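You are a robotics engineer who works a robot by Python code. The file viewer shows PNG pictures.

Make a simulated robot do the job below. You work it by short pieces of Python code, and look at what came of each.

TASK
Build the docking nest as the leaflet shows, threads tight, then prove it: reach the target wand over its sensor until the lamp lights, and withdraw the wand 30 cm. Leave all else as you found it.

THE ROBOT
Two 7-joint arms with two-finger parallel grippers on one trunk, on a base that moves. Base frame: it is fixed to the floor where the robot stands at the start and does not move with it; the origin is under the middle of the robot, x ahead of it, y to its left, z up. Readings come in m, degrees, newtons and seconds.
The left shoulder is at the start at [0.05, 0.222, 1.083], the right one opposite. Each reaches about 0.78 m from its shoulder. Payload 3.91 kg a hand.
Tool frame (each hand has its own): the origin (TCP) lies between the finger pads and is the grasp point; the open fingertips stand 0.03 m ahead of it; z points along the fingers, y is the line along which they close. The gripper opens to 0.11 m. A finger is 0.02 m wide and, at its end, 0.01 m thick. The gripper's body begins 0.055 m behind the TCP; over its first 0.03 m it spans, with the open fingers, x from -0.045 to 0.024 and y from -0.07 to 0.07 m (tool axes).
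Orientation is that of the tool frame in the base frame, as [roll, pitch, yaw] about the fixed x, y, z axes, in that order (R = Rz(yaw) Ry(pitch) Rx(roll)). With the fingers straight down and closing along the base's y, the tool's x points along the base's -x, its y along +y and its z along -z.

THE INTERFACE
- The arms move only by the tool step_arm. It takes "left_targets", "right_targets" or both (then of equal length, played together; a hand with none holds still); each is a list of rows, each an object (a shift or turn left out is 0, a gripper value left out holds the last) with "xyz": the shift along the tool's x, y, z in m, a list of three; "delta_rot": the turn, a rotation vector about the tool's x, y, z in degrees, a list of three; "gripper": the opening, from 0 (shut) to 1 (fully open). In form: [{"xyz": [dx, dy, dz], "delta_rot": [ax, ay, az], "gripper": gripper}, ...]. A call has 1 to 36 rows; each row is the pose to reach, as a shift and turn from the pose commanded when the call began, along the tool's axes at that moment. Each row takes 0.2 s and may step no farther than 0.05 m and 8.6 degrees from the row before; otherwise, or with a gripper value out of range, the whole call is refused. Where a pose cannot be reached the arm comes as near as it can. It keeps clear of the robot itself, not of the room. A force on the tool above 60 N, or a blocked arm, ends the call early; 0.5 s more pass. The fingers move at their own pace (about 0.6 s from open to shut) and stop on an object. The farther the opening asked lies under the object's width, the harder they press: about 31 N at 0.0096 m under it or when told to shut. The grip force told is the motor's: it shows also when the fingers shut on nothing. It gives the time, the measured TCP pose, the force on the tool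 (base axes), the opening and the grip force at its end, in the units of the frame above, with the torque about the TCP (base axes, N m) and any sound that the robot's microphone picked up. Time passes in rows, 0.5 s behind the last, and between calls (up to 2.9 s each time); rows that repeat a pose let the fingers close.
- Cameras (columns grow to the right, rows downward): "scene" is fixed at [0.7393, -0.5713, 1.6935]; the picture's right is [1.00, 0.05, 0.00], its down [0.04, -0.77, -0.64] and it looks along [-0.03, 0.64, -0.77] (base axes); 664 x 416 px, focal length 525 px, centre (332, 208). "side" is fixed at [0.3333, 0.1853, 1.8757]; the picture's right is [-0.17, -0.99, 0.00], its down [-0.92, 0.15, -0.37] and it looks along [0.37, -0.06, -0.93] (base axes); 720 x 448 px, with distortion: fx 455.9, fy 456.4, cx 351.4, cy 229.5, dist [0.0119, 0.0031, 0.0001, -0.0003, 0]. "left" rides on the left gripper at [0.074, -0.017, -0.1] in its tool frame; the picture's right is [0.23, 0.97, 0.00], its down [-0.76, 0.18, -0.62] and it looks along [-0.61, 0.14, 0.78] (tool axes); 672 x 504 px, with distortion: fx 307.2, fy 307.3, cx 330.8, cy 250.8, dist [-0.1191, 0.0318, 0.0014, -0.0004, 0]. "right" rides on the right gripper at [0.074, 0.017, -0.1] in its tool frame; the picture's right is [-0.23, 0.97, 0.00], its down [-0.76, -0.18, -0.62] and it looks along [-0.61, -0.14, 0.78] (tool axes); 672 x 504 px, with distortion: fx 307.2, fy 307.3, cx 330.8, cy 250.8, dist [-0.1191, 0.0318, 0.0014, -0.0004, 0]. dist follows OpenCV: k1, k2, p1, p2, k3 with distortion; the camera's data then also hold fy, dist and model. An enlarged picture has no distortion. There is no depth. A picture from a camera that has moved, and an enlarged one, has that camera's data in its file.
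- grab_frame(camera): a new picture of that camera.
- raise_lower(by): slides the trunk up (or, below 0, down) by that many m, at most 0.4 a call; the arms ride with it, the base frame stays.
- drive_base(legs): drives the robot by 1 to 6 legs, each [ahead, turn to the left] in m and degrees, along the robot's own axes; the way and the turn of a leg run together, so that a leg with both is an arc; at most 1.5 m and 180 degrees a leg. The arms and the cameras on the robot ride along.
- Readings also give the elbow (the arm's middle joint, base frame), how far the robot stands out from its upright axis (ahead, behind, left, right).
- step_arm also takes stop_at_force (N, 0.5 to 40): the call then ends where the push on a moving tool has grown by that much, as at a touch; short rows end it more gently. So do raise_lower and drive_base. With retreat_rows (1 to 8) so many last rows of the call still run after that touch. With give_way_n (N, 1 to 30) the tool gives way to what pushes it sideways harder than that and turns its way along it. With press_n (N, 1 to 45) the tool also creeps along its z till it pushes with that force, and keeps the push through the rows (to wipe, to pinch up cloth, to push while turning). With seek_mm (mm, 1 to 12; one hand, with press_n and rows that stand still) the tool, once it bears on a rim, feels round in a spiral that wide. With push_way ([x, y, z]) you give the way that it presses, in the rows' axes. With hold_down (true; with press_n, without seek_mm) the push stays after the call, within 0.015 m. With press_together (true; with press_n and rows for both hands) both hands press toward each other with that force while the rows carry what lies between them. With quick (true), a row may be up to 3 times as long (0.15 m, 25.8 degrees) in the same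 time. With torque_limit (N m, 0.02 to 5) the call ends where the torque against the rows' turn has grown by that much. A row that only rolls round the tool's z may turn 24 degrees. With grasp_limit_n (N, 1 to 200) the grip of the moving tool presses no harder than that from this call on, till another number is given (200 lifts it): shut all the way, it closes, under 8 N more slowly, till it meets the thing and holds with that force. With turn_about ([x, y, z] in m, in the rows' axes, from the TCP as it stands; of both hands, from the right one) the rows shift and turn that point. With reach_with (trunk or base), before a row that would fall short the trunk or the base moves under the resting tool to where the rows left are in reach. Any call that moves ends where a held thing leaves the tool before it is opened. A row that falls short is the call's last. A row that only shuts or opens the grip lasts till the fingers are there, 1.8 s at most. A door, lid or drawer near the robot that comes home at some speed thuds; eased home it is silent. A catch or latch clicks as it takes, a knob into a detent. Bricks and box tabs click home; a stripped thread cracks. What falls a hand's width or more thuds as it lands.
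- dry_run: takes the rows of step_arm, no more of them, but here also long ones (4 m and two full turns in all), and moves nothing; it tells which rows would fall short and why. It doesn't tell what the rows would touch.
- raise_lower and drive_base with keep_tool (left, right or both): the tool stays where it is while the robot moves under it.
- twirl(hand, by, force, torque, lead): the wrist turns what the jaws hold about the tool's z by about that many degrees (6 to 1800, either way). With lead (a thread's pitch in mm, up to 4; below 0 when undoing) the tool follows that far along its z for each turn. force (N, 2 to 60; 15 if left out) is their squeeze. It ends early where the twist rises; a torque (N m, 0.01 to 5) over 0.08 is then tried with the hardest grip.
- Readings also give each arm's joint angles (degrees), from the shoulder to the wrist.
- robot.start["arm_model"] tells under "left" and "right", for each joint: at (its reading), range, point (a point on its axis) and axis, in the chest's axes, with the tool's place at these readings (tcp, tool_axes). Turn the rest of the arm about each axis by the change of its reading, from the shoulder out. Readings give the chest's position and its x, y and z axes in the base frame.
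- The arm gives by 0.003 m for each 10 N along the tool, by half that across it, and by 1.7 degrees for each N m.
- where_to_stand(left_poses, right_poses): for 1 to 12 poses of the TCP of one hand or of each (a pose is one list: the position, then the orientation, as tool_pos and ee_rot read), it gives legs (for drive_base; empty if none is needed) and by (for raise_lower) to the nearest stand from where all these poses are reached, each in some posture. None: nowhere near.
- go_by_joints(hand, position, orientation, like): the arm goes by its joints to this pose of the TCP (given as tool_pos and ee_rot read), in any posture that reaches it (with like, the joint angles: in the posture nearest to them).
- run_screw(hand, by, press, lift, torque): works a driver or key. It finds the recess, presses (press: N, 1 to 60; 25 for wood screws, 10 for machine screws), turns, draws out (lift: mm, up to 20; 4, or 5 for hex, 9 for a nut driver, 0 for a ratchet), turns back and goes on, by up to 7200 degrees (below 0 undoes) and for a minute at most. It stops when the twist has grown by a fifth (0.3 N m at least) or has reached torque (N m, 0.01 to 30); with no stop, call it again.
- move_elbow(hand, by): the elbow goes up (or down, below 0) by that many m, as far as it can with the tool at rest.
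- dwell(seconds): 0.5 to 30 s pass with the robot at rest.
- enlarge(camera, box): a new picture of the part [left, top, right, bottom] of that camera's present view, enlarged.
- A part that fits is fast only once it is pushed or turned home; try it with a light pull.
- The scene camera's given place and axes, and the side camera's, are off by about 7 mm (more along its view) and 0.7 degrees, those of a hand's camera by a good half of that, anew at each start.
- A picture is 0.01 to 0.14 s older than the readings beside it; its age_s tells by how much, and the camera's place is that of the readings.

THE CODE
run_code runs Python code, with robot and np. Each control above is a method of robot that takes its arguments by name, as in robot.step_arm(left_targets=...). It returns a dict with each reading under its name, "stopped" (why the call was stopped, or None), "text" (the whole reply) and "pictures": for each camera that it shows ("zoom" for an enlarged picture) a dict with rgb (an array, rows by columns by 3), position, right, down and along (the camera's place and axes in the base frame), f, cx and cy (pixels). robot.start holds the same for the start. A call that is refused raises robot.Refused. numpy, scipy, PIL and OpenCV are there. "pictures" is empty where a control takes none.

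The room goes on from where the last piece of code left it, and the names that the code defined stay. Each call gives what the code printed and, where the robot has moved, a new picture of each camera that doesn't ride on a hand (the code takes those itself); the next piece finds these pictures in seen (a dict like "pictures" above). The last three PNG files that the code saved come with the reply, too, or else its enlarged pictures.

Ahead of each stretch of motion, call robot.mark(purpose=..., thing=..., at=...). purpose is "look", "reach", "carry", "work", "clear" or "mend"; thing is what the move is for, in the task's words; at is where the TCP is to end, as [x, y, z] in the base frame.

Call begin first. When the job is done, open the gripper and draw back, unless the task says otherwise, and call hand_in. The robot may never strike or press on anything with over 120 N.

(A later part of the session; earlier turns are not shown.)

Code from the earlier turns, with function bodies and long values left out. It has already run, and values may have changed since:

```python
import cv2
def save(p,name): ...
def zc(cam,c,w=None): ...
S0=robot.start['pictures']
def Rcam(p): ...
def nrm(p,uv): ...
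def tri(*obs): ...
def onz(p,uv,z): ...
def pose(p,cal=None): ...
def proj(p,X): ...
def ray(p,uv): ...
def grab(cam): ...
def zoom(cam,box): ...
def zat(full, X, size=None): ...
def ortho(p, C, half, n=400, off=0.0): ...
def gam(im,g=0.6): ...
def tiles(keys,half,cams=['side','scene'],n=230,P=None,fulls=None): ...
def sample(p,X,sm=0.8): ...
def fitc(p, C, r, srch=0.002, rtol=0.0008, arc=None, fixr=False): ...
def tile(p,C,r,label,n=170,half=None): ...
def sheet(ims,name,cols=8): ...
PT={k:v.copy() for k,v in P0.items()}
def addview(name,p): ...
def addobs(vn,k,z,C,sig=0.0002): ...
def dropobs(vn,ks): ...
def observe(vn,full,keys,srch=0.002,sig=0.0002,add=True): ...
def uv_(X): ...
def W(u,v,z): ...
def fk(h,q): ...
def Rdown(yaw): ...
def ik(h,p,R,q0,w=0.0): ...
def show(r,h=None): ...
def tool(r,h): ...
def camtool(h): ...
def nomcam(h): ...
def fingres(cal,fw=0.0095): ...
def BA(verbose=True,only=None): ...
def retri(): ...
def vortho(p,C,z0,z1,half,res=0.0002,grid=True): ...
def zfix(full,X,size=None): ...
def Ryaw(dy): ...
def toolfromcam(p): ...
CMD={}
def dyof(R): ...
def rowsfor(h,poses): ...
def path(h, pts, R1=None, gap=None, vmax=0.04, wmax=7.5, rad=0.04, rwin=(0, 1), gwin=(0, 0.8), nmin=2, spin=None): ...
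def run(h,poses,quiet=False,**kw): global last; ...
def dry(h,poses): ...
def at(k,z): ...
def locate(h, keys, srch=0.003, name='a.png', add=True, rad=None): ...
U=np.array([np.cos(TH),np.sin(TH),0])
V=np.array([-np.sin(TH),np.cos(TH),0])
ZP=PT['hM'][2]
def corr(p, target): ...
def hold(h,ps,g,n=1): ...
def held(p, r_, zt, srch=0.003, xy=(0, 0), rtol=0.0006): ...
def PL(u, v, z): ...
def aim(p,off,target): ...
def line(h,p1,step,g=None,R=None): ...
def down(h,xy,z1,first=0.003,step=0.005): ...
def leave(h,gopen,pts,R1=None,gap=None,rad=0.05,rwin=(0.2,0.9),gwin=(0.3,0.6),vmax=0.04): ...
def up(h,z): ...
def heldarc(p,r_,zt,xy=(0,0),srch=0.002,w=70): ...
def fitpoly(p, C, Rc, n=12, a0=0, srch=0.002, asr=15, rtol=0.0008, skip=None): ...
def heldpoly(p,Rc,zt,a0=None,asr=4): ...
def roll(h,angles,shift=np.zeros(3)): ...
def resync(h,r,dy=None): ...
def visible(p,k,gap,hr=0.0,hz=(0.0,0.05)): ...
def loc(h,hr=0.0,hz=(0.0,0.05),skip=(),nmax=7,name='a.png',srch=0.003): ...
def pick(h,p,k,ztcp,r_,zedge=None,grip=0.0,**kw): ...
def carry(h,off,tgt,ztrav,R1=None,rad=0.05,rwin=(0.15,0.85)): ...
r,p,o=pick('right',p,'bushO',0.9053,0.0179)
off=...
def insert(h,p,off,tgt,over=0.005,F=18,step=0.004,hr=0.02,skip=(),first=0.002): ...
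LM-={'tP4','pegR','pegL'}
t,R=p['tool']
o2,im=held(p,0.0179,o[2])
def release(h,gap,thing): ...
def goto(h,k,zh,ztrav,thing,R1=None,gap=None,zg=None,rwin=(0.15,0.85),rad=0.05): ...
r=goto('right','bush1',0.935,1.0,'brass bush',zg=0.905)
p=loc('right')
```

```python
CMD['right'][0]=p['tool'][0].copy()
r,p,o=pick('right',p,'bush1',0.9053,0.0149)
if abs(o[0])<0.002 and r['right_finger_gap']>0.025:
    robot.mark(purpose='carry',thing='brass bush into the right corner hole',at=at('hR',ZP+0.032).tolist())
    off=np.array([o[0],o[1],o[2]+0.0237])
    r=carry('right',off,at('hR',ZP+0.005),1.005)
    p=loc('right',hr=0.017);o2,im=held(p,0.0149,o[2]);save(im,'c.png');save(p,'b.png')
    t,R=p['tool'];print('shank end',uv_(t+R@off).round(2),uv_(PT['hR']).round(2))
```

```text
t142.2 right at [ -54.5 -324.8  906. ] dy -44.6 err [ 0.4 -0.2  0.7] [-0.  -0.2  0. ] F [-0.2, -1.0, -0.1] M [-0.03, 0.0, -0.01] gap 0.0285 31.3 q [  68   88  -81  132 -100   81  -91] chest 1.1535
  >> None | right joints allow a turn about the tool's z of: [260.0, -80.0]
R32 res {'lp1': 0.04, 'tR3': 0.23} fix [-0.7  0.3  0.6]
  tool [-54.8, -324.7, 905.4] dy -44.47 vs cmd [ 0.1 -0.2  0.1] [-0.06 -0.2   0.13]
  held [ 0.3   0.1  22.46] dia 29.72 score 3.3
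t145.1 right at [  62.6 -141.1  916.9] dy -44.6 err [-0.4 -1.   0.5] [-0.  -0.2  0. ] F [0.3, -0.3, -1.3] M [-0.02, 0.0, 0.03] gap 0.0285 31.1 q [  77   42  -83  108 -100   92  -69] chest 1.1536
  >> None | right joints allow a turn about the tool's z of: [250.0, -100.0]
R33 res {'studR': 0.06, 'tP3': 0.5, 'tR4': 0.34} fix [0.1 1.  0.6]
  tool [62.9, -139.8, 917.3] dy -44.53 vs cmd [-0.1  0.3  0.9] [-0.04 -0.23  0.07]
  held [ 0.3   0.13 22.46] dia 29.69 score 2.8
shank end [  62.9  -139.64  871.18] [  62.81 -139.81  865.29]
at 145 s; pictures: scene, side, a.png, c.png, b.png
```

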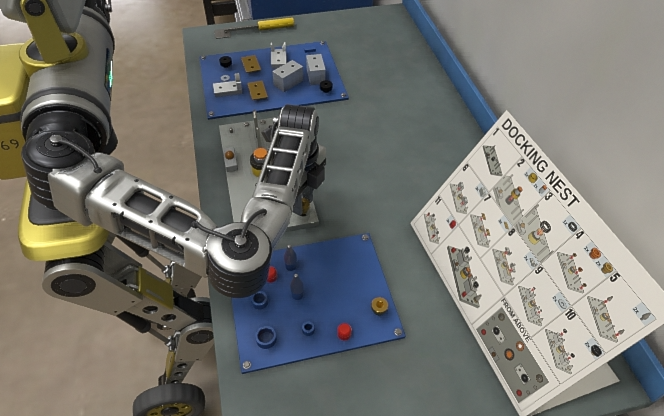

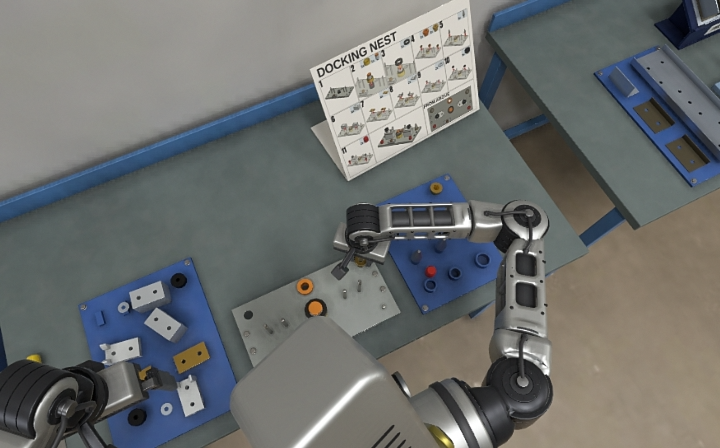

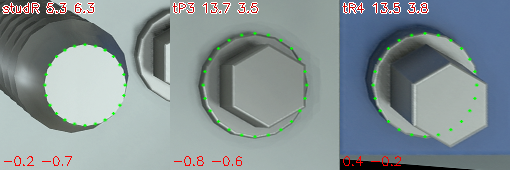

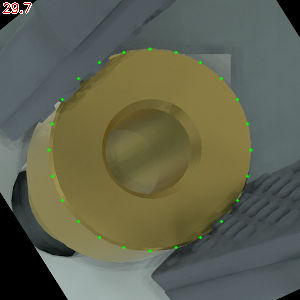

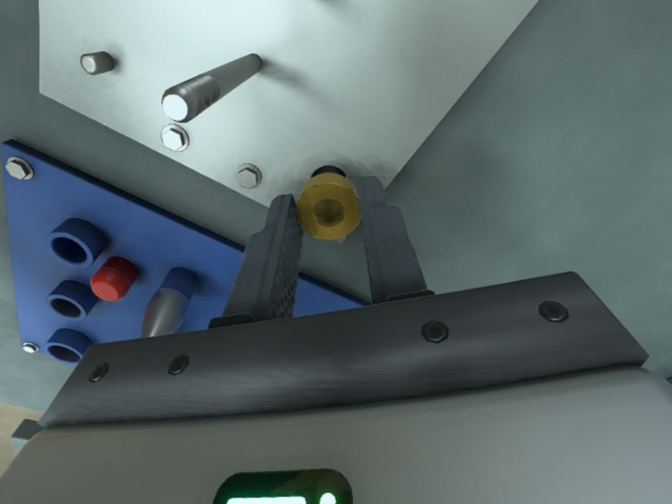

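```python
def insert(h,p,off,tgt,over=0.005,F=18,step=0.004,hr=0.02,skip=(),first=0.002):
    g=aim(p,off,np.array(tgt)-[0,0,over])
    r=run(h,down(h,g,g[2],first=first,step=step),stop_at_force=F)
    p2=loc(h,hr=hr,skip=skip)
    if r['stopped']:CMD[h][0][2]=p2['tool'][0][2]-max(0,r[h+'_force'][2])*0.0005
    t,R=p2['tool'];p2['end']=t+R@np.array(off);print('  end at',uv_(p2['end']).round(2),'want',uv_(np.array(tgt)).round(2))
    return r,p2
r,p=insert('right',p,off,at('hR',ZP-0.014),over=0.006,hr=0.017)
o2,im=held(p,0.0149,o[2]);save(im,'c.png')
if abs(p['end'][2]-(ZP-0.014))<0.001 and abs(o2[0]-o[0])<0.0005:
    r=release('right',0.042,'brass bush')
    PT['bush1']=at('hR',ZP+0.0097);LM.discard('hR');LM.add('bush1')
    r=goto('right','bush2',0.933,0.995,'second brass bush',zg=0.903)
    p=loc('right');save(p,'b.png')
```

```text
t146.8 right at [  62.8 -141.9  897.9] dy -44.6 err [-0.1 -1.6  7.4] [ 0.1 -0.3  0. ] F [-0.9, 0.4, 13.3] M [-0.03, 0.1, 0.02] gap 0.0285 31.5 q [  75   42  -84  108 -102   89  -70] chest 1.1521
  >> None | right joints allow a turn about the tool's z of: [250.0, -100.0]
R34 res {'studR': 0.13, 'tP3': 0.51} fix [-0.5  0.3  0.3]
  tool [63.5, -140.0, 898.0] dy -44.51 vs cmd [0.6 0.3 7.4] [ 0.2  -0.19  0.09]
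  end at [  63.51 -139.57  851.82] want [  62.81 -139.81  851.28]
  held [ 0.24  0.14 22.46] dia 29.71 score 2.7
t148.2 right at [  62.9 -141.9  897.9] dy -44.6 err [ 0.1 -1.7  7.4] [-0.  -0.2  0. ] F [-0.3, -0.1, 0.6] M [0.01, -0.01, 0.03] gap 0.0423 0.1 q [  75   41  -84  108 -102   90  -70] chest 1.1535
  >> None | right joints allow a turn about the tool's z of: [250.0, -100.0]
t151.3 right at [ 152.1 -391.7  935. ] dy -44.6 err [ 0.  -0.9  2. ] [-0.1 -0.2  0. ] F [-0.5, 0.2, 1.0] M [0.03, 0.02, 0.0] gap 0.0423 0.0 q [  78   58  -77   75  -97   91 -119] chest 1.1535
  >> None | right joints allow a turn about the tool's z of: [290.0, -50.0]
R35 res {'bush2': 0.12, 'tR2': 0.13} fix [-1.2  1.4 -0.6]
  tool [151.9, -392.1, 933.6] dy -44.57 vs cmd [-0.1 -1.3  0.6] [-0.01 -0.23  0.03]
at 151 s; pictures: scene, side, c.png, a.png, b.png
```

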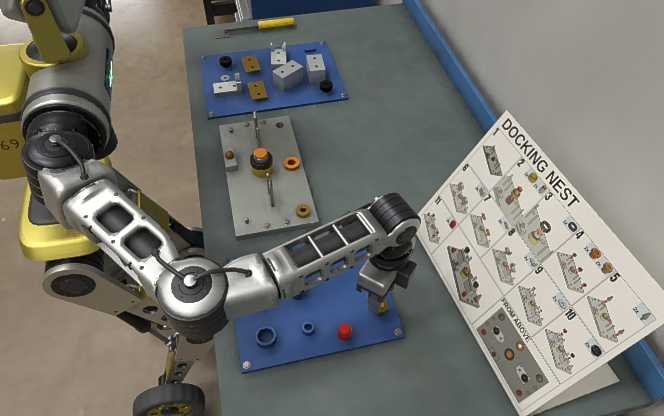

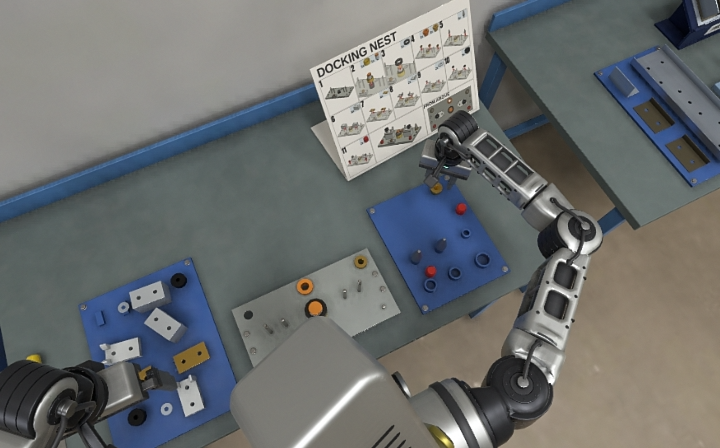

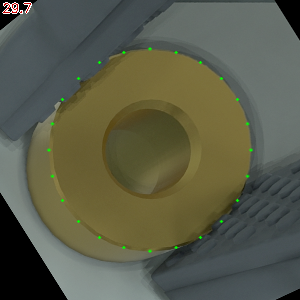

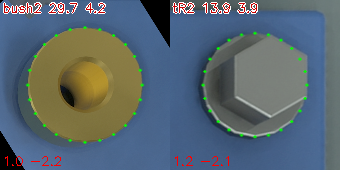

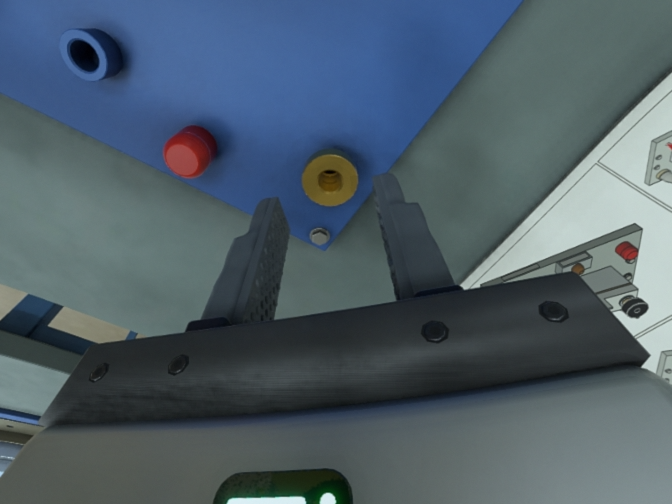

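```python
r,p,o=pick('right',p,'bush2',0.9033,0.0149)
if abs(o[0])<0.002 and r['right_finger_gap']>0.025:
    robot.mark(purpose='carry',thing='second brass bush into the left corner hole',at=at('hL',ZP+0.032).tolist())
    off=np.array([o[0],o[1],o[2]+0.0237])
    r=carry('right',off,at('hL',ZP+0.005),1.015,Ryaw(-20))
    p=loc('right',hr=0.017);o2,im=held(p,0.0149,o[2]);save(im,'c.png');save(p,'b.png')
    t,R=p['tool'];print('shank end',uv_(t+R@off).round(2),uv_(PT['hL']).round(2))
```

```text
t153.0 right at [ 152.7 -391.3  905.2] dy -44.6 err [ 0.6 -1.9  2.5] [-0.1 -0.2  0. ] F [0.3, 0.4, 0.0] M [0.02, 0.02, -0.05] gap 0.0285 31.4 q [  75   57  -77   74  -98   87 -119] chest 1.1535
  >> None | right joints allow a turn about the tool's z of: [290.0, -50.0]
R36 res {} fix [0. 0. 0.]
  tool [152.0, -390.9, 905.0] dy -44.54 vs cmd [-0.2 -1.4  2.3] [-0.05 -0.15  0.06]
  held [-0.74 -0.01 24.3 ] dia 30.01 score 3.5
t157.6 right at [ 63.4 139.7 919.2] dy -20.2 err [ 1.2 -0.3  0.9] [-0.  -0.1 -0.2] F [0.5, -0.4, -0.4] M [0.01, -0.03, 0.02] gap 0.0285 30.7 q [ 82 -11 -88  67 -99  90 -82] chest 1.1535
  >> None | right joints allow a turn about the tool's z of: [260.0, -90.0]
R37 res {'studL': 0.13, 'pinL': 0.18, 'tP1': 0.88, 'bushO': 0.43, 'tP3': 0.91} fix [-0.1 -0.6  0.1]
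  tool [63.9, 138.7, 917.9] dy -20.16 vs cmd [ 1.7 -1.3 -0.4] [-0.09 -0.11 -0.16]
  held [-1.08 -0.11 24.3 ] dia 29.40 score 3.0
shank end [ 64.67 138.36 869.88] [ 62.86 139.73 865.31]
at 158 s; pictures: scene, side, a.png, c.png, b.png
```

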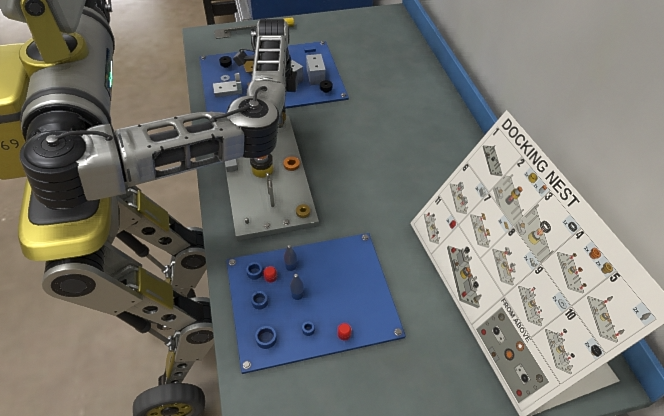

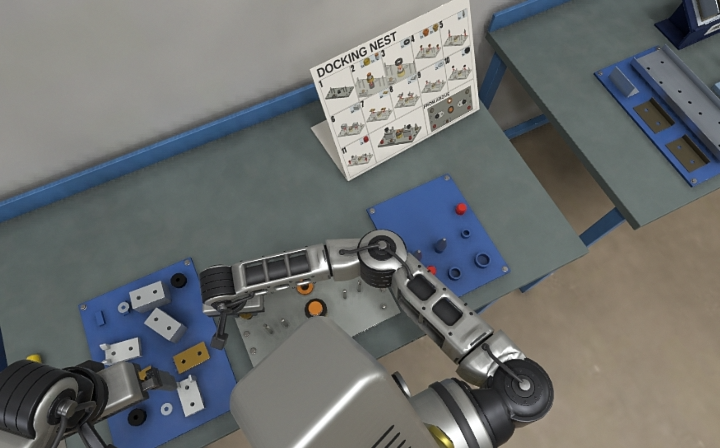

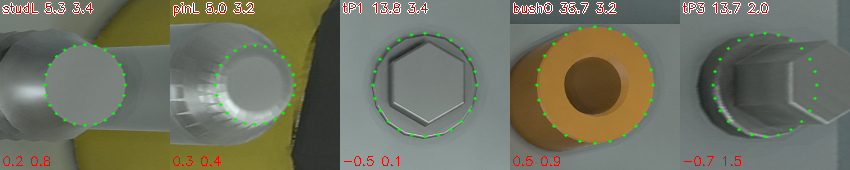

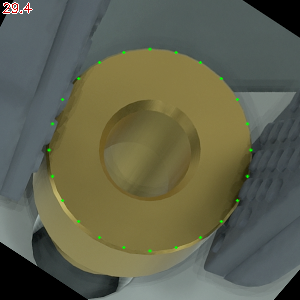

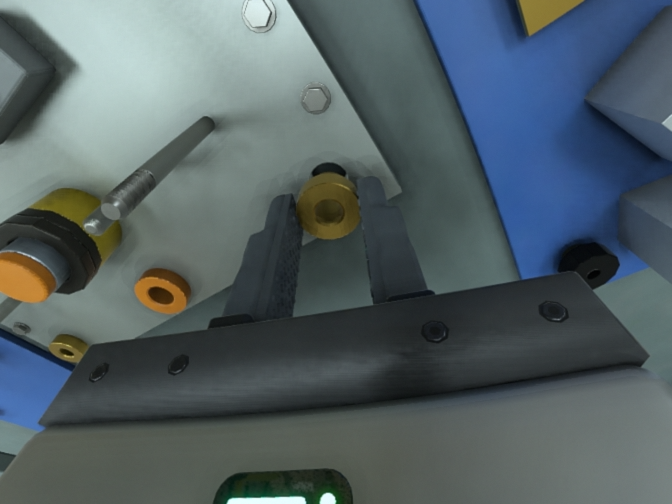

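```python
for k,(u,v) in {'tP1':(.025,.158),'tP2':(-.015,.158),'tP3':(.025,-.158),'tP4':(-.015,-.158)}.items():PT[k]=PL(u,v,ZP+0.0012)
p=loc('right',hr=0.017)
o,im=held(p,0.01486,0.0231,rtol=0.0001);save(im,'c.png')
off=np.array([-0.0001,0,0.0231+0.0237])
r,p=insert('right',p,off,at('hL',ZP-0.014),over=0.005,hr=0.017)
o2,im=held(p,0.01486,0.0231,rtol=0.0001);save(im,'c.png');save(p,'b.png')
```

```text
R38 res {'studL': 0.19, 'pinL': 0.2, 'tP1': 0.39, 'bushO': 0.31, 'tP3': 0.32} fix [-0.2 -0.3  0.3]
  tool [63.8, 139.0, 918.0] dy -20.19 vs cmd [ 1.6 -1.  -0.2] [-0.12 -0.09 -0.19]
  held [-0.07  0.16 23.1 ] dia 29.72 score 3.0
t159.3 right at [ 63.1 139.4 899.3] dy -20.2 err [ 2.  -1.5  6. ] [-0.  -0.1 -0.2] F [0.4, -1.3, 9.4] M [-0.06, 0.04, -0.05] gap 0.0285 31.2 q [  80  -11  -90   66 -100   88  -82] chest 1.1537
  >> None | right joints allow a turn about the tool's z of: [260.0, -90.0]
  drop studL 1.3
R39 res {'pinL': 0.05, 'tP1': 0.35} fix [0.1 0.9 0.4]
  tool [62.6, 139.7, 897.8] dy -20.13 vs cmd [ 1.5 -1.2  4.5] [-0.05 -0.08 -0.13]
  end at [ 62.76 139.61 851.02] want [ 62.86 139.73 851.28]
  held [-0.06  0.08 23.1 ] dia 29.73 score 3.0
at 159 s; pictures: scene, side, a.png, c.png, b.png
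```

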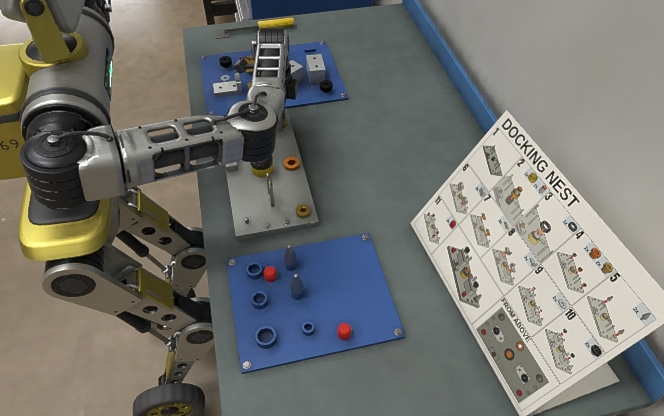

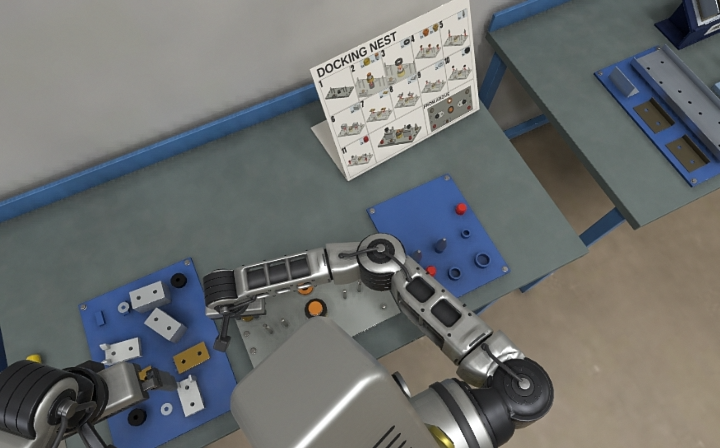

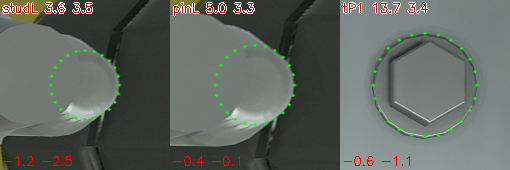

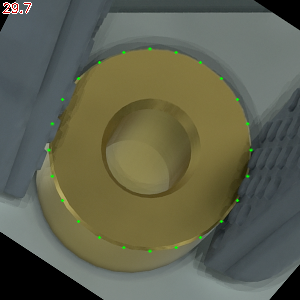

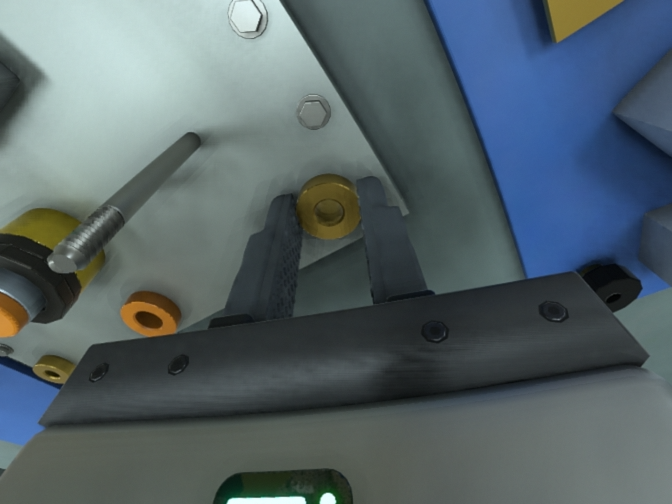

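```python
r=release('right',0.040,'second brass bush')
PT['bush2']=at('hL',ZP+0.0097);LM.discard('hL');LM.add('bush2')
r=goto('right','lp1',0.960,1.0,'locating pin',zg=0.9075,gap=0.037)
p=loc('right');save(p,'b.png')
print(uv_(PT['lp1']))
```

```text
t160.3 right at [ 62.9 139.7 899.2] dy -20.2 err [ 1.9 -1.2  5.9] [-0.  -0.1 -0.2] F [0.0, -0.4, -0.4] M [0.01, 0.0, -0.03] gap 0.0402 0.0 q [  80  -11  -90   66 -100   88  -82] chest 1.1535
  >> None | right joints allow a turn about the tool's z of: [260.0, -90.0]
t163.9 right at [  15.4 -260.9  960.7] dy -20.1 err [ 0.5 -1.2  0.7] [ 0.1 -0.2 -0.1] F [-0.9, -0.7, 0.9] M [0.0, -0.02, 0.01] gap 0.0373 0.0 q [  78   68  -77  122  -93   94 -106] chest 1.1535
  >> None | right joints allow a turn about the tool's z of: [270.0, -60.0]
R40 res {'lp1': 0.06, 'tP3': 0.56, 'bush1': 0.26, 'tR3': 0.03} fix [-0.6  1.4  0.7]
  tool [14.3, -260.6, 960.6] dy -20.00 vs cmd [-0.6 -0.8  0.6] [ 0.22 -0.18 -0.  ]
[  14.93298625 -259.75974982  923.96078035]
at 164 s; pictures: scene, side, a.png, b.png
```

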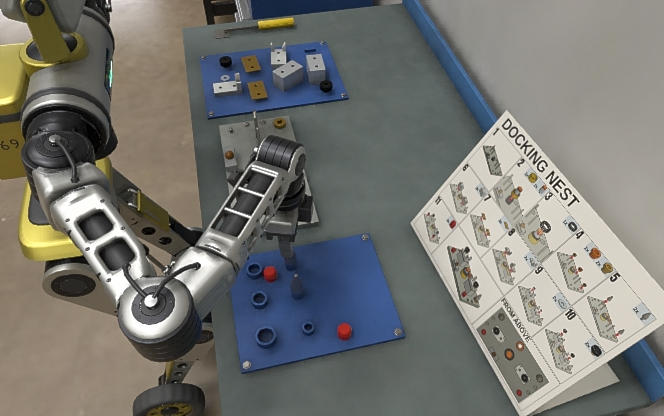

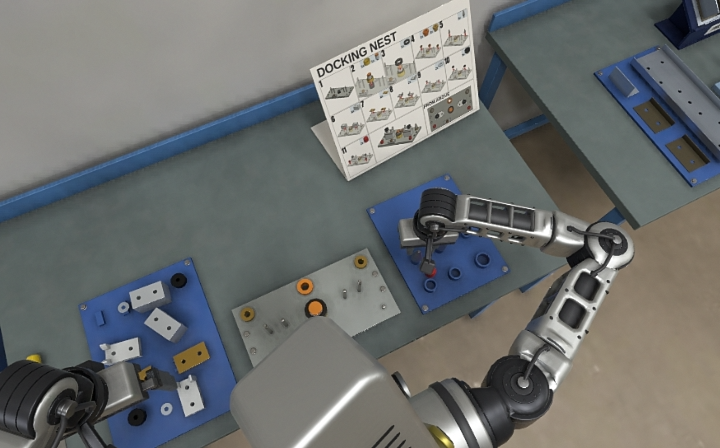

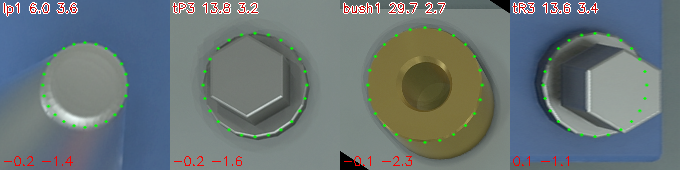

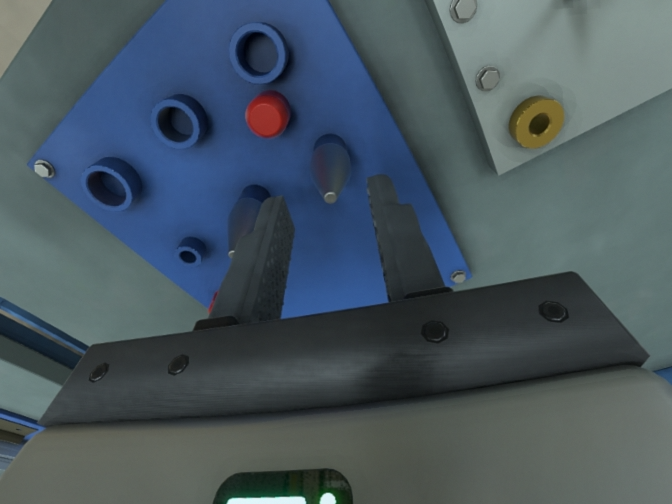

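```python
def pickpin(p,k):
    r=run('right',hold('right',path('right',[aim(p,[0,0,0],at(k,0.9085))],vmax=0.022),0.0));LM.discard(k)
    p=loc('right',hr=0.013,hz=(-0.01,0.035),name=None)
    zt=p['tool'][0][2]-0.9240
    o,im=held(p,0.003,zt,srch=0.002,rtol=0.0002)
    o2,im2=heldarc(p,0.012,zt+0.048,srch=0.0015,w=60)
    save(np.hstack([im,im2]),'c.png')
    return r,p,o,o2
r,p,o,o2=pickpin(p,'lp1')
if abs(o[0])<0.002 and r['right_finger_gap']>0.02:
    robot.mark(purpose='carry',thing='locating pin into the left brass bush',at=at('hL',0.9085).tolist())
    off=np.array([o[0],o[1],o[2]+0.0487+0.017])
    r=carry('right',off,at('hL',ZP+0.010+0.007),1.02)
    p=loc('right',hr=0.013,hz=(-0.01,0.05));oa,im=held(p,0.003,o[2],srch=0.002,rtol=0.0002);ob,im2=heldarc(p,0.012,o[2]+0.048,srch=0.0015,w=60);save(np.hstack([im,im2]),'c.png');save(p,'b.png')
    t,R=p['tool'];print('shank end',uv_(t+R@off).round(2),uv_(PT['hL']).round(2))
```

```text
t165.6 right at [  16.5 -260.1  909.7] dy -20.2 err [ 1.  -1.1  1.8] [ 0.1 -0.2 -0.2] F [0.4, -0.8, 1.9] M [-0.02, -0.02, 0.02] gap 0.023 31.0 q [  72   67  -80  120 -100   87 -106] chest 1.1535
  >> None | right joints allow a turn about the tool's z of: [280.0, -60.0]
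R41 res {'tP3': 0.64, 'bush1': 0.19} fix [-0.8  0.2 -0.2]
  tool [15.7, -259.2, 909.3] dy -20.06 vs cmd [ 0.1 -0.2  1.5] [ 0.17 -0.27 -0.06]
  held [  0.16   0.61 -14.65] dia 6.11 score 3.3
  low end [-0.8  -0.43 33.35] score 3.5
t169.4 right at [ 65.1 137.3 933.8] dy -20.2 err [ 2.3 -1.8  0.5] [ 0.1 -0.3 -0.2] F [0.1, 0.0, -1.6] M [-0.02, 0.01, -0.01] gap 0.023 30.9 q [ 87 -10 -90  68 -93  89 -81] chest 1.1479
  >> None | right joints allow a turn about the tool's z of: [250.0, -90.0]
  drop tP3 1.3
R42 res {'studL': 0.07, 'pinL': 0.58, 'tP1': 0.49, 'sensorE': 0.17, 'bushO': 0.49} fix [-0.3  0.8  0. ]
  tool [64.8, 137.7, 933.9] dy -20.14 vs cmd [ 2.  -1.4  0.6] [ 0.18 -0.29 -0.14]
  held [  0.02   0.57 -14.65] dia 6.00 score 2.6
  low end [-0.81 -0.45 33.35] score 3.8
shank end [ 65.12 138.42 882.9 ] [ 62.86 139.73 865.31]
at 169 s; pictures: scene, side, a.png, c.png, b.png
```

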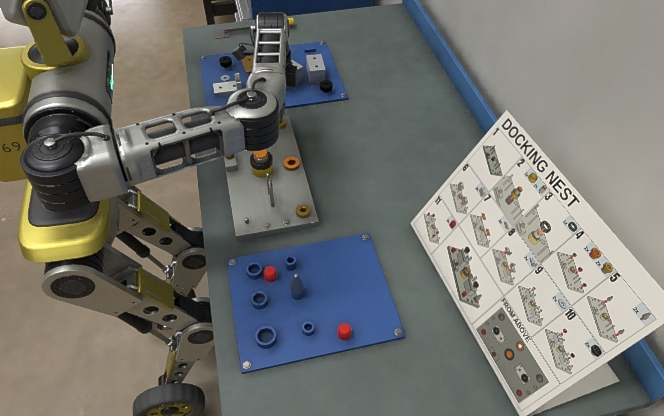

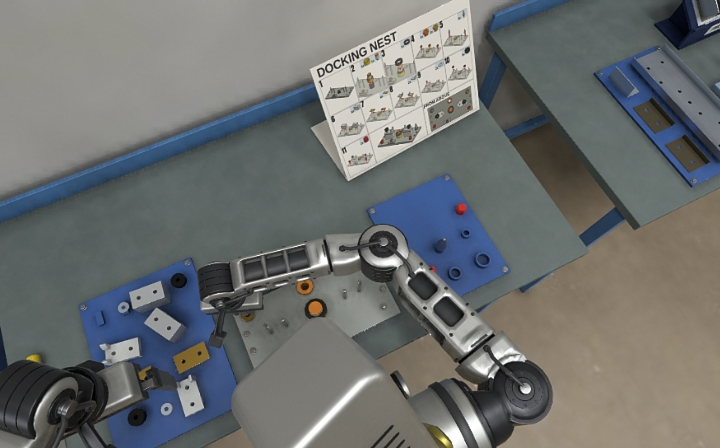

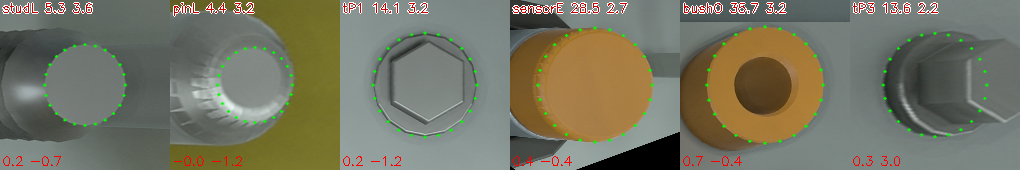

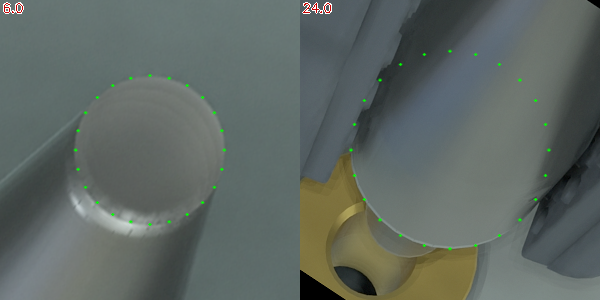

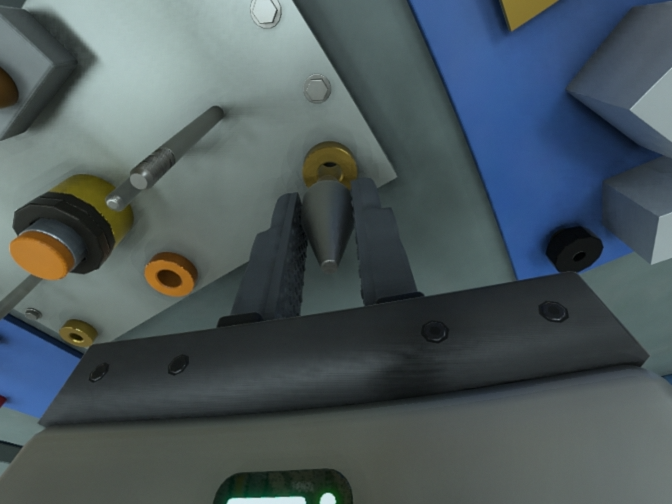

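```python
z=zfix(p,PT['bush2'],0.04);C,r_,s=fitc(z,PT['bush2'],0.01486,0.002,0.0002,arc=(60,260));print('bush',uv_(C).round(2),r_)
t,R=p['tool'];im=gam(z['rgb'],0.7).copy()
def drawc(im,z,C,r_,col,R=None):
    a=np.linspace(0,2*np.pi,60);e1,e2=(U,V) if R is None else (R[:,0],R[:,1])
    for uv in proj(z,C+r_*(np.cos(a)[:,None]*e1+np.sin(a)[:,None]*e2)):cv2.circle(im,(int(round(uv[0]*8)),int(round(uv[1]*8))),9,col,-1,cv2.LINE_AA,3)
drawc(im,z,C,r_,(0,255,0));drawc(im,z,t+R@np.array([0,0,0.0335]),0.012,(255,0,0),R);drawc(im,z,t+R@np.array([0,0,0.049]),0.006,(0,255,255),R)
save(im,'a.png');save(gam(z['rgb'],0.7),'b.png')
for zz in(0.046,0.049):heldarc(p,0.006,zz,srch=0.0015,w=50)
```

```text
bush [ 62.93 139.83 874.98] 0.014901262161441395
  low end [-0.79  0.06 46.  ] score 2.5
  low end [ 0.6  -0.62 49.  ] score 2.5
at 169 s; pictures: a.png, b.png
```

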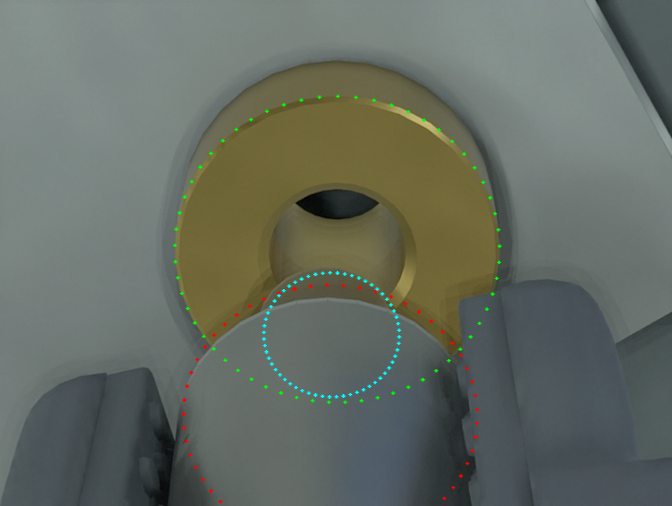

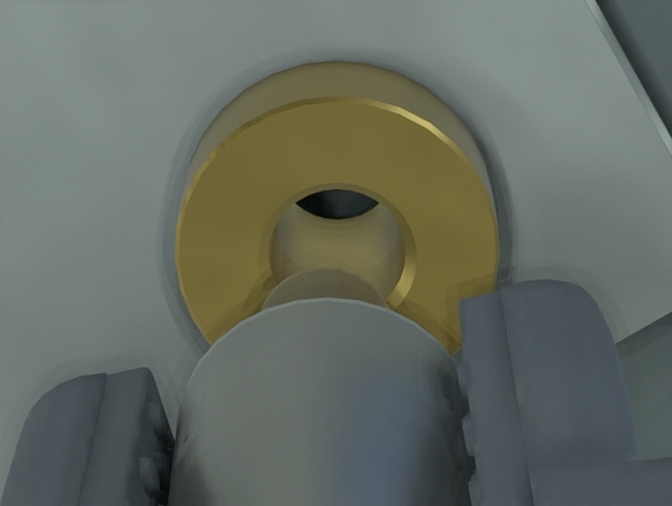

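```python
off=np.array([-0.0002,-0.0006,0.0340])
r,p=insert('right',p,off,at('bush2',ZP+0.010),over=0.005,F=14,hr=0.013,first=0.004)
oa,im=held(p,0.003,o[2],srch=0.002,rtol=0.0002);save(im,'c.png');save(p,'b.png')
```

```text
t171.3 right at [ 62.7 140.1 906.7] dy -20.2 err [ 2.  -1.6  3. ] [ 0.1 -0.4 -0.2] F [2.1, -0.3, 2.2] M [-0.04, -0.03, 0.04] gap 0.023 31.1 q [ 84 -11 -93  67 -95  86 -81] chest 1.148
  >> None | right joints allow a turn about the tool's z of: [250.0, -90.0]
R43 res {'studL': 0.15, 'pinL': 0.11, 'tP1': 0.11} fix [ 0.7  0.3 -0. ]
  tool [62.6, 140.1, 905.9] dy -20.19 vs cmd [ 1.9 -1.6  2.2] [ 0.18 -0.3  -0.19]
  end at [ 62.78 139.48 871.89] want [ 62.86 139.73 875.28]
  held [  0.04   0.56 -14.65] dia 6.02 score 3.0
at 171 s; pictures: scene, side, a.png, c.png, b.png
```

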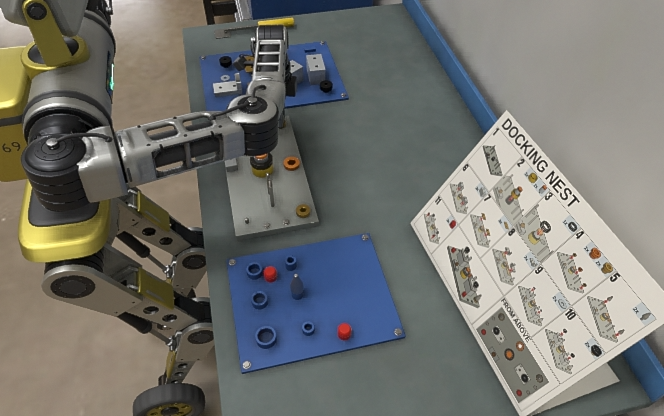

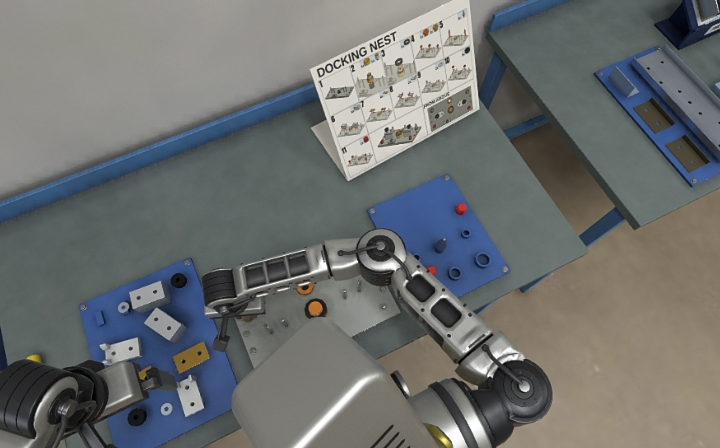

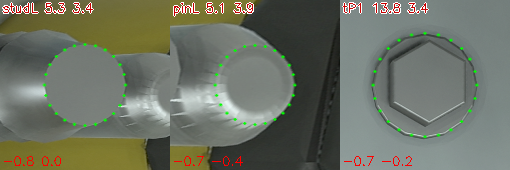

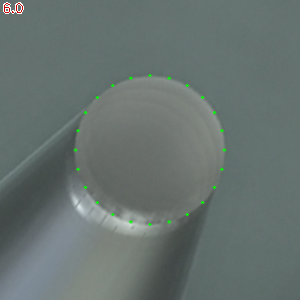

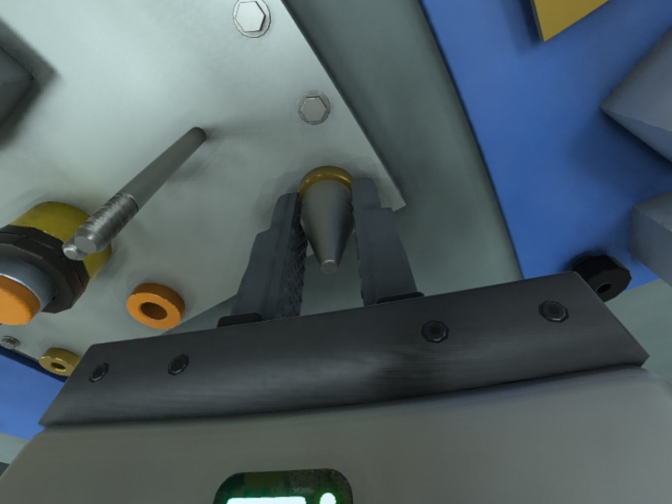

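```python
c=CMD['right'][0]
r=run('right',line('right',c-[0,0,0.004],0.002),stop_at_force=14)
p=loc('right',hr=0.013,hz=(-0.01,0.05));oa,im=held(p,0.003,o[2],srch=0.002,rtol=0.0002)
if r['stopped']:CMD['right'][0][2]=p['tool'][0][2]-max(0,r['right_force'][2])*0.0005
r=release('right',0.036,'locating pin')
p=loc('right',hr=0.013,hz=(-0.01,0.05))
save(gam(zfix(p,at('bush2',0.88),0.04)['rgb'],0.7),'b.png')
z=zfix(p,at('bush2',0.9205),0.02);C,r_,s=fitc(z,at('bush2',0.9205),0.003,0.002,0.0002);print(uv_(C).round(2))
save(tile(z,C,r_,'tip',300),'c.png')
```

```text
t172.2 right at [ 62.9 140.1 906.6] dy -20.2 err [ 2.1 -1.6  6.9] [ 0.1 -0.4 -0.2] F [0.1, -3.6, 11.3] M [-0.14, 0.05, 0.02] gap 0.023 31.0 q [ 84 -11 -93  67 -95  86 -82] chest 1.1475
  >> None | right joints allow a turn about the tool's z of: [250.0, -90.0]
R44 res {'studL': 0.14, 'pinL': 0.1, 'tP1': 0.12} fix [ 0.7  0.3 -0. ]
  tool [62.7, 140.2, 905.8] dy -20.12 vs cmd [ 2.  -1.5  6.1] [ 0.06 -0.21 -0.12]
  held [  0.04   0.55 -14.65] dia 6.02 score 3.0
t173.6 right at [ 63.1 140.5 906.7] dy -20.2 err [ 2.4 -1.2  7. ] [ 0.1 -0.3 -0.2] F [1.0, -0.5, 0.0] M [-0.02, -0.01, 0.01] gap 0.036 0.0 q [ 84 -11 -93  67 -95  86 -82] chest 1.1465
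  >> None | right joints allow a turn about the tool's z of: [250.0, -90.0]
R45 res {'studL': 0.15, 'pinL': 0.13, 'tP1': 0.08} fix [-0.2 -0.   0.1]
  tool [63.0, 140.4, 905.9] dy -20.17 vs cmd [ 2.3 -1.3  6.2] [ 0.1  -0.21 -0.17]
[ 62.31 140.6  920.5 ]
at 174 s; pictures: scene, side, a.png, b.png, c.png
```

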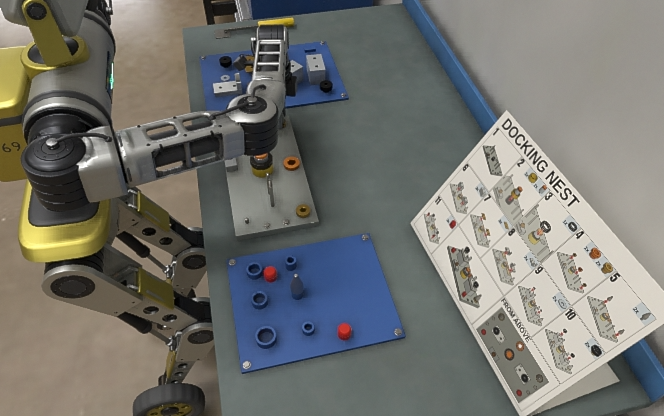

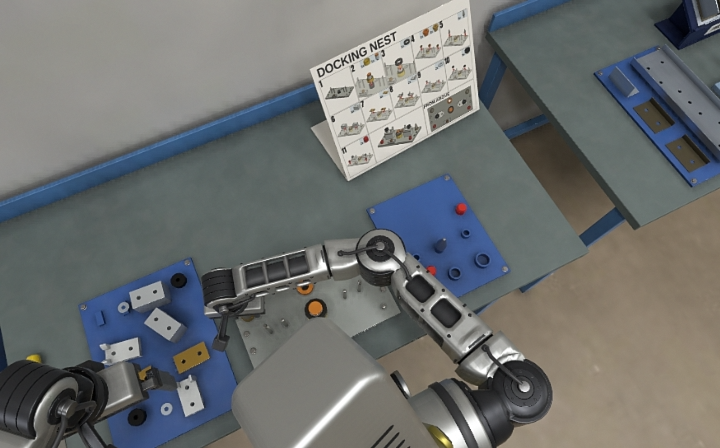

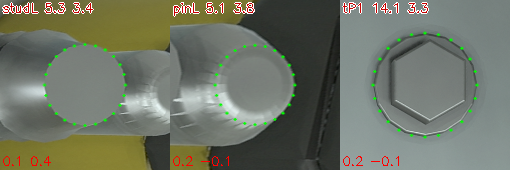

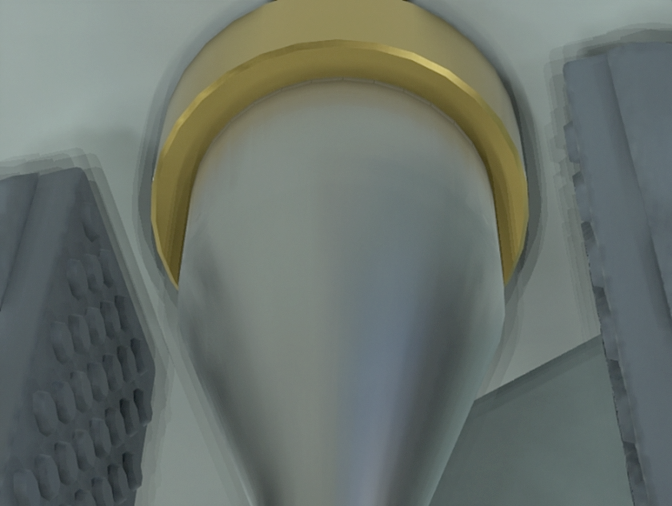

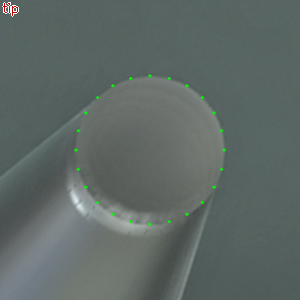

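```python
LM.discard('bush2')
r=goto('right','lp2',0.960,1.005,'second locating pin',zg=0.910)
p=loc('right')
save(gam(zat(S0['scene'],at('hL',0.89))['rgb'],0.8),'d.png')
def pickpin(p,k):
    r=run('right',hold('right',path('right',[aim(p,[0,0,0],at(k,0.9100))],vmax=0.022),0.0));LM.discard(k)
    p=loc('right',hr=0.013,hz=(-0.01,0.035),name=None)
    zt=p['tool'][0][2]-0.9240
    o,im=held(p,0.003,zt,srch=0.002,rtol=0.0002)
    o2,im2=heldarc(p,0.012,zt+0.0447,srch=0.0015,w=60)
    return r,p,o,o2
r,p,o,o2=pickpin(p,'lp2')
if abs(o[0])<0.002 and r['right_finger_gap']>0.02:
    robot.mark(purpose='carry',thing='second locating pin into the right brass bush',at=at('hR',0.9065).tolist())
    off=np.array([o2[0],o2[1],o[2]+0.045])
    r=carry('right',off,at('hR',ZP+0.010+0.025),0.985)
    p=loc('right',hr=0.013,hz=(-0.01,0.05));oa,im=held(p,0.003,o[2],srch=0.002,rtol=0.0002);ob,im2=heldarc(p,0.012,o[2]+0.0447,srch=0.0015,w=60)
    z=zfix(p,PT['bush1'],0.04);C,r_,s=fitc(z,PT['bush1'],0.01486,0.002,0.0002,arc=(60,260));print('bush',uv_(C).round(2),r_)
    t,R=p['tool'];im=gam(z['rgb'],0.7).copy()
    drawc(im,z,C,r_,(0,255,0));drawc(im,z,t+R@off,0.012,(255,0,0),R);drawc(im,z,t+R@(off+[0,0,0.019]),0.006,(0,255,255),R);save(im,'b.png')
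    print('shoulder',uv_(t+R@off).round(2),uv_(PT['hR']).round(2))
```

```text
t177.7 right at [  15.4 -325.4  961.3] dy -20.2 err [ 0.4 -0.9  1.3] [ 0.1 -0.3 -0.2] F [0.2, -0.3, -0.4] M [-0.01, 0.0, 0.0] gap 0.036 0.0 q [  82   77  -80  118  -91   92 -119] chest 1.1465
  >> None | right joints allow a turn about the tool's z of: [290.0, -50.0]
R46 res {'lp2': 0.07, 'tR3': 0.09, 'tR1': 0.16} fix [-0.8  1.3 -0.2]
  tool [14.4, -324.7, 960.7] dy -20.12 vs cmd [-0.5 -0.2  0.7] [ 0.15 -0.17 -0.12]
t179.3 right at [  16.1 -324.3  910.2] dy -20.2 err [0.7 0.  0.9] [ 0.1 -0.3 -0.2] F [0.4, -0.5, -0.8] M [0.03, -0.01, 0.01] gap 0.0228 30.5 q [  76   76  -84  117  -96   85 -119] chest 1.1465
  >> None | right joints allow a turn about the tool's z of: [290.0, -50.0]
R47 res {'tR3': 0.17} fix [-0.8 -0.   0. ]
  tool [15.3, -325.3, 909.3] dy -20.13 vs cmd [-0.1 -1.   0.1] [ 0.14 -0.2  -0.13]
  held [  0.4   -0.23 -14.67] dia 5.95 score 3.3
  low end [ 0.66  0.13 30.03] score 3.4
t181.6 right at [  63.8 -140.7  931.4] dy -20.2 err [ 0.4 -0.6  0.8] [ 0.1 -0.3 -0.2] F [-0.5, -0.5, -1.7] M [0.0, 0.03, 0.02] gap 0.0229 30.7 q [ 83  42 -86 109 -95  91 -93] chest 1.1466
  >> None | right joints allow a turn about the tool's z of: [260.0, -80.0]
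R48 res {'studR': 0.06, 'tP3': 0.3} fix [-0.7 -0.   0.1]
  tool [64.0, -140.7, 931.4] dy -20.10 vs cmd [ 0.6 -0.5  0.8] [ 0.04 -0.23 -0.1 ]
  held [  0.6   -0.32 -14.68] dia 6.22 score 2.7
  low end [ 0.66  0.14 30.02] score 4.1
bush [  63.05 -140.    874.98] 0.014819183643471333
shoulder [  63.51 -140.36  901.04] [  62.81 -139.81  865.29]
at 182 s; pictures: scene, side, d.png, a.png, b.png
```

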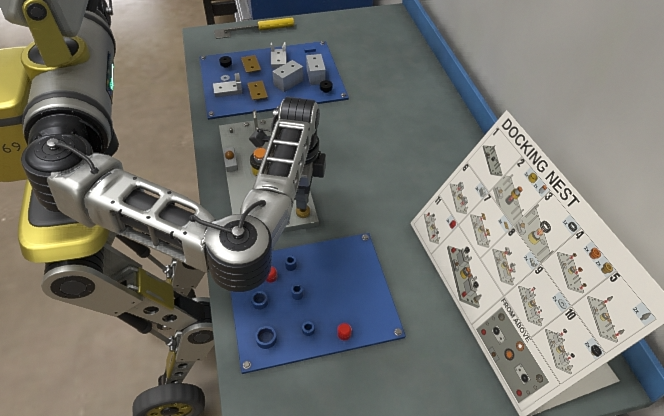

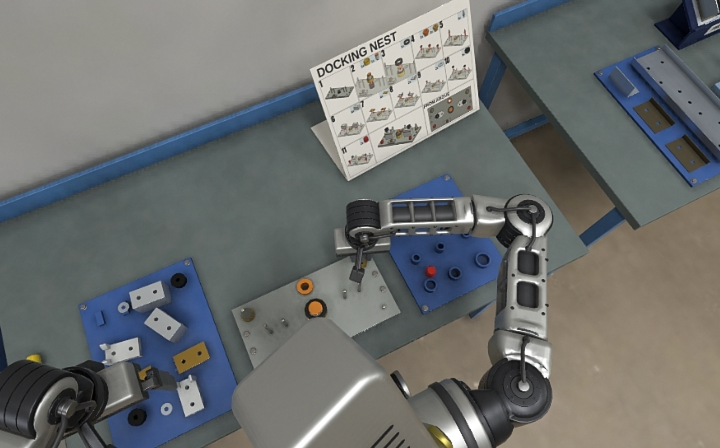

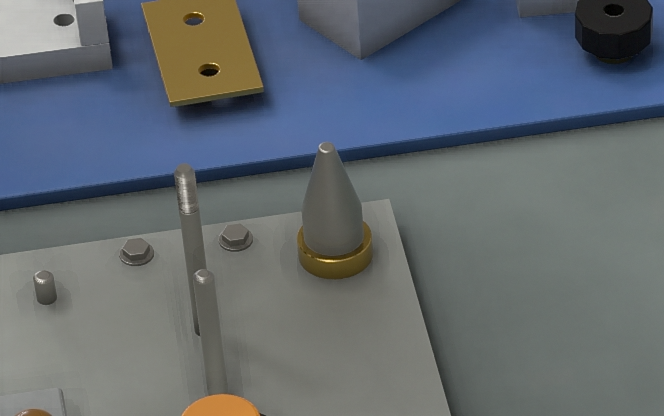

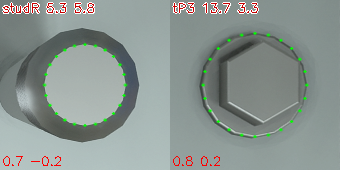

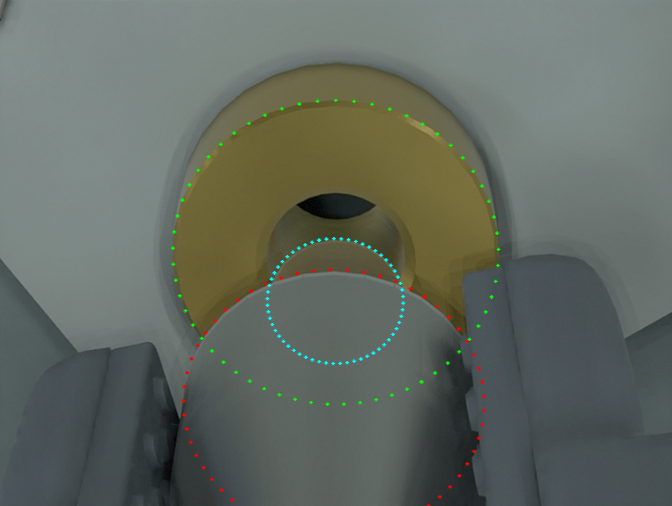

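```python
r,p=insert('right',p,off,C+[0,0,0.0003],over=0.005,F=14,hr=0.013,first=0.004)
oa,im=held(p,0.003,o[2],srch=0.002,rtol=0.0002)
if abs(p['end'][2]-(ZP+0.010))<0.0012:
    r=release('right',0.036,'second locating pin')
    p=loc('right',hr=0.013,hz=(-0.01,0.05));LM.discard('bush1')
    save(gam(zfix(p,at('bush1',0.88),0.04)['rgb'],0.7),'b.png')
    z=zfix(p,at('bush1',0.9205),0.02);C,r_,s=fitc(z,at('bush1',0.9205),0.003,0.002,0.0002);print(uv_(C).round(2))
```

```text
t183.5 right at [  64.1 -141.   905.3] dy -20.2 err [ 1.2 -1.2  5.4] [ 0.1 -0.4 -0.2] F [-1.7, -2.9, 11.5] M [-0.12, 0.09, 0.04] gap 0.0229 31.1 q [ 80  42 -88 108 -98  88 -93] chest 1.1462
  >> None | right joints allow a turn about the tool's z of: [270.0, -80.0]
R49 res {'studR': 0.07, 'tP3': 0.28} fix [-0.3  0.1  0.1]
  tool [63.8, -140.8, 905.6] dy -20.15 vs cmd [ 0.9 -1.   5.8] [ 0.06 -0.37 -0.15]
  end at [  63.42 -140.49  875.31] want [  63.05 -140.    875.28]
  held [  0.18  -0.18 -14.68] dia 5.66 score 2.7
t184.9 right at [  64.5 -140.9  905.3] dy -20.1 err [ 1.6 -1.1  5.4] [ 0.1  0.1 -0.1] F [-0.5, -0.2, -0.6] M [-0.01, -0.01, -0.01] gap 0.0359 0.0 q [ 80  42 -88 108 -98  88 -94] chest 1.1452
  >> None | right joints allow a turn about the tool's z of: [270.0, -80.0]
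R50 res {'studR': 0.12, 'tP3': 0.56} fix [-0.1  0.2  0.4]
  tool [64.1, -140.8, 905.3] dy -20.07 vs cmd [ 1.2 -1.   5.5] [ 0.04 -0.04 -0.07]
[  63.15 -140.05  920.5 ]
at 185 s; pictures: scene, side, a.png, b.png
```

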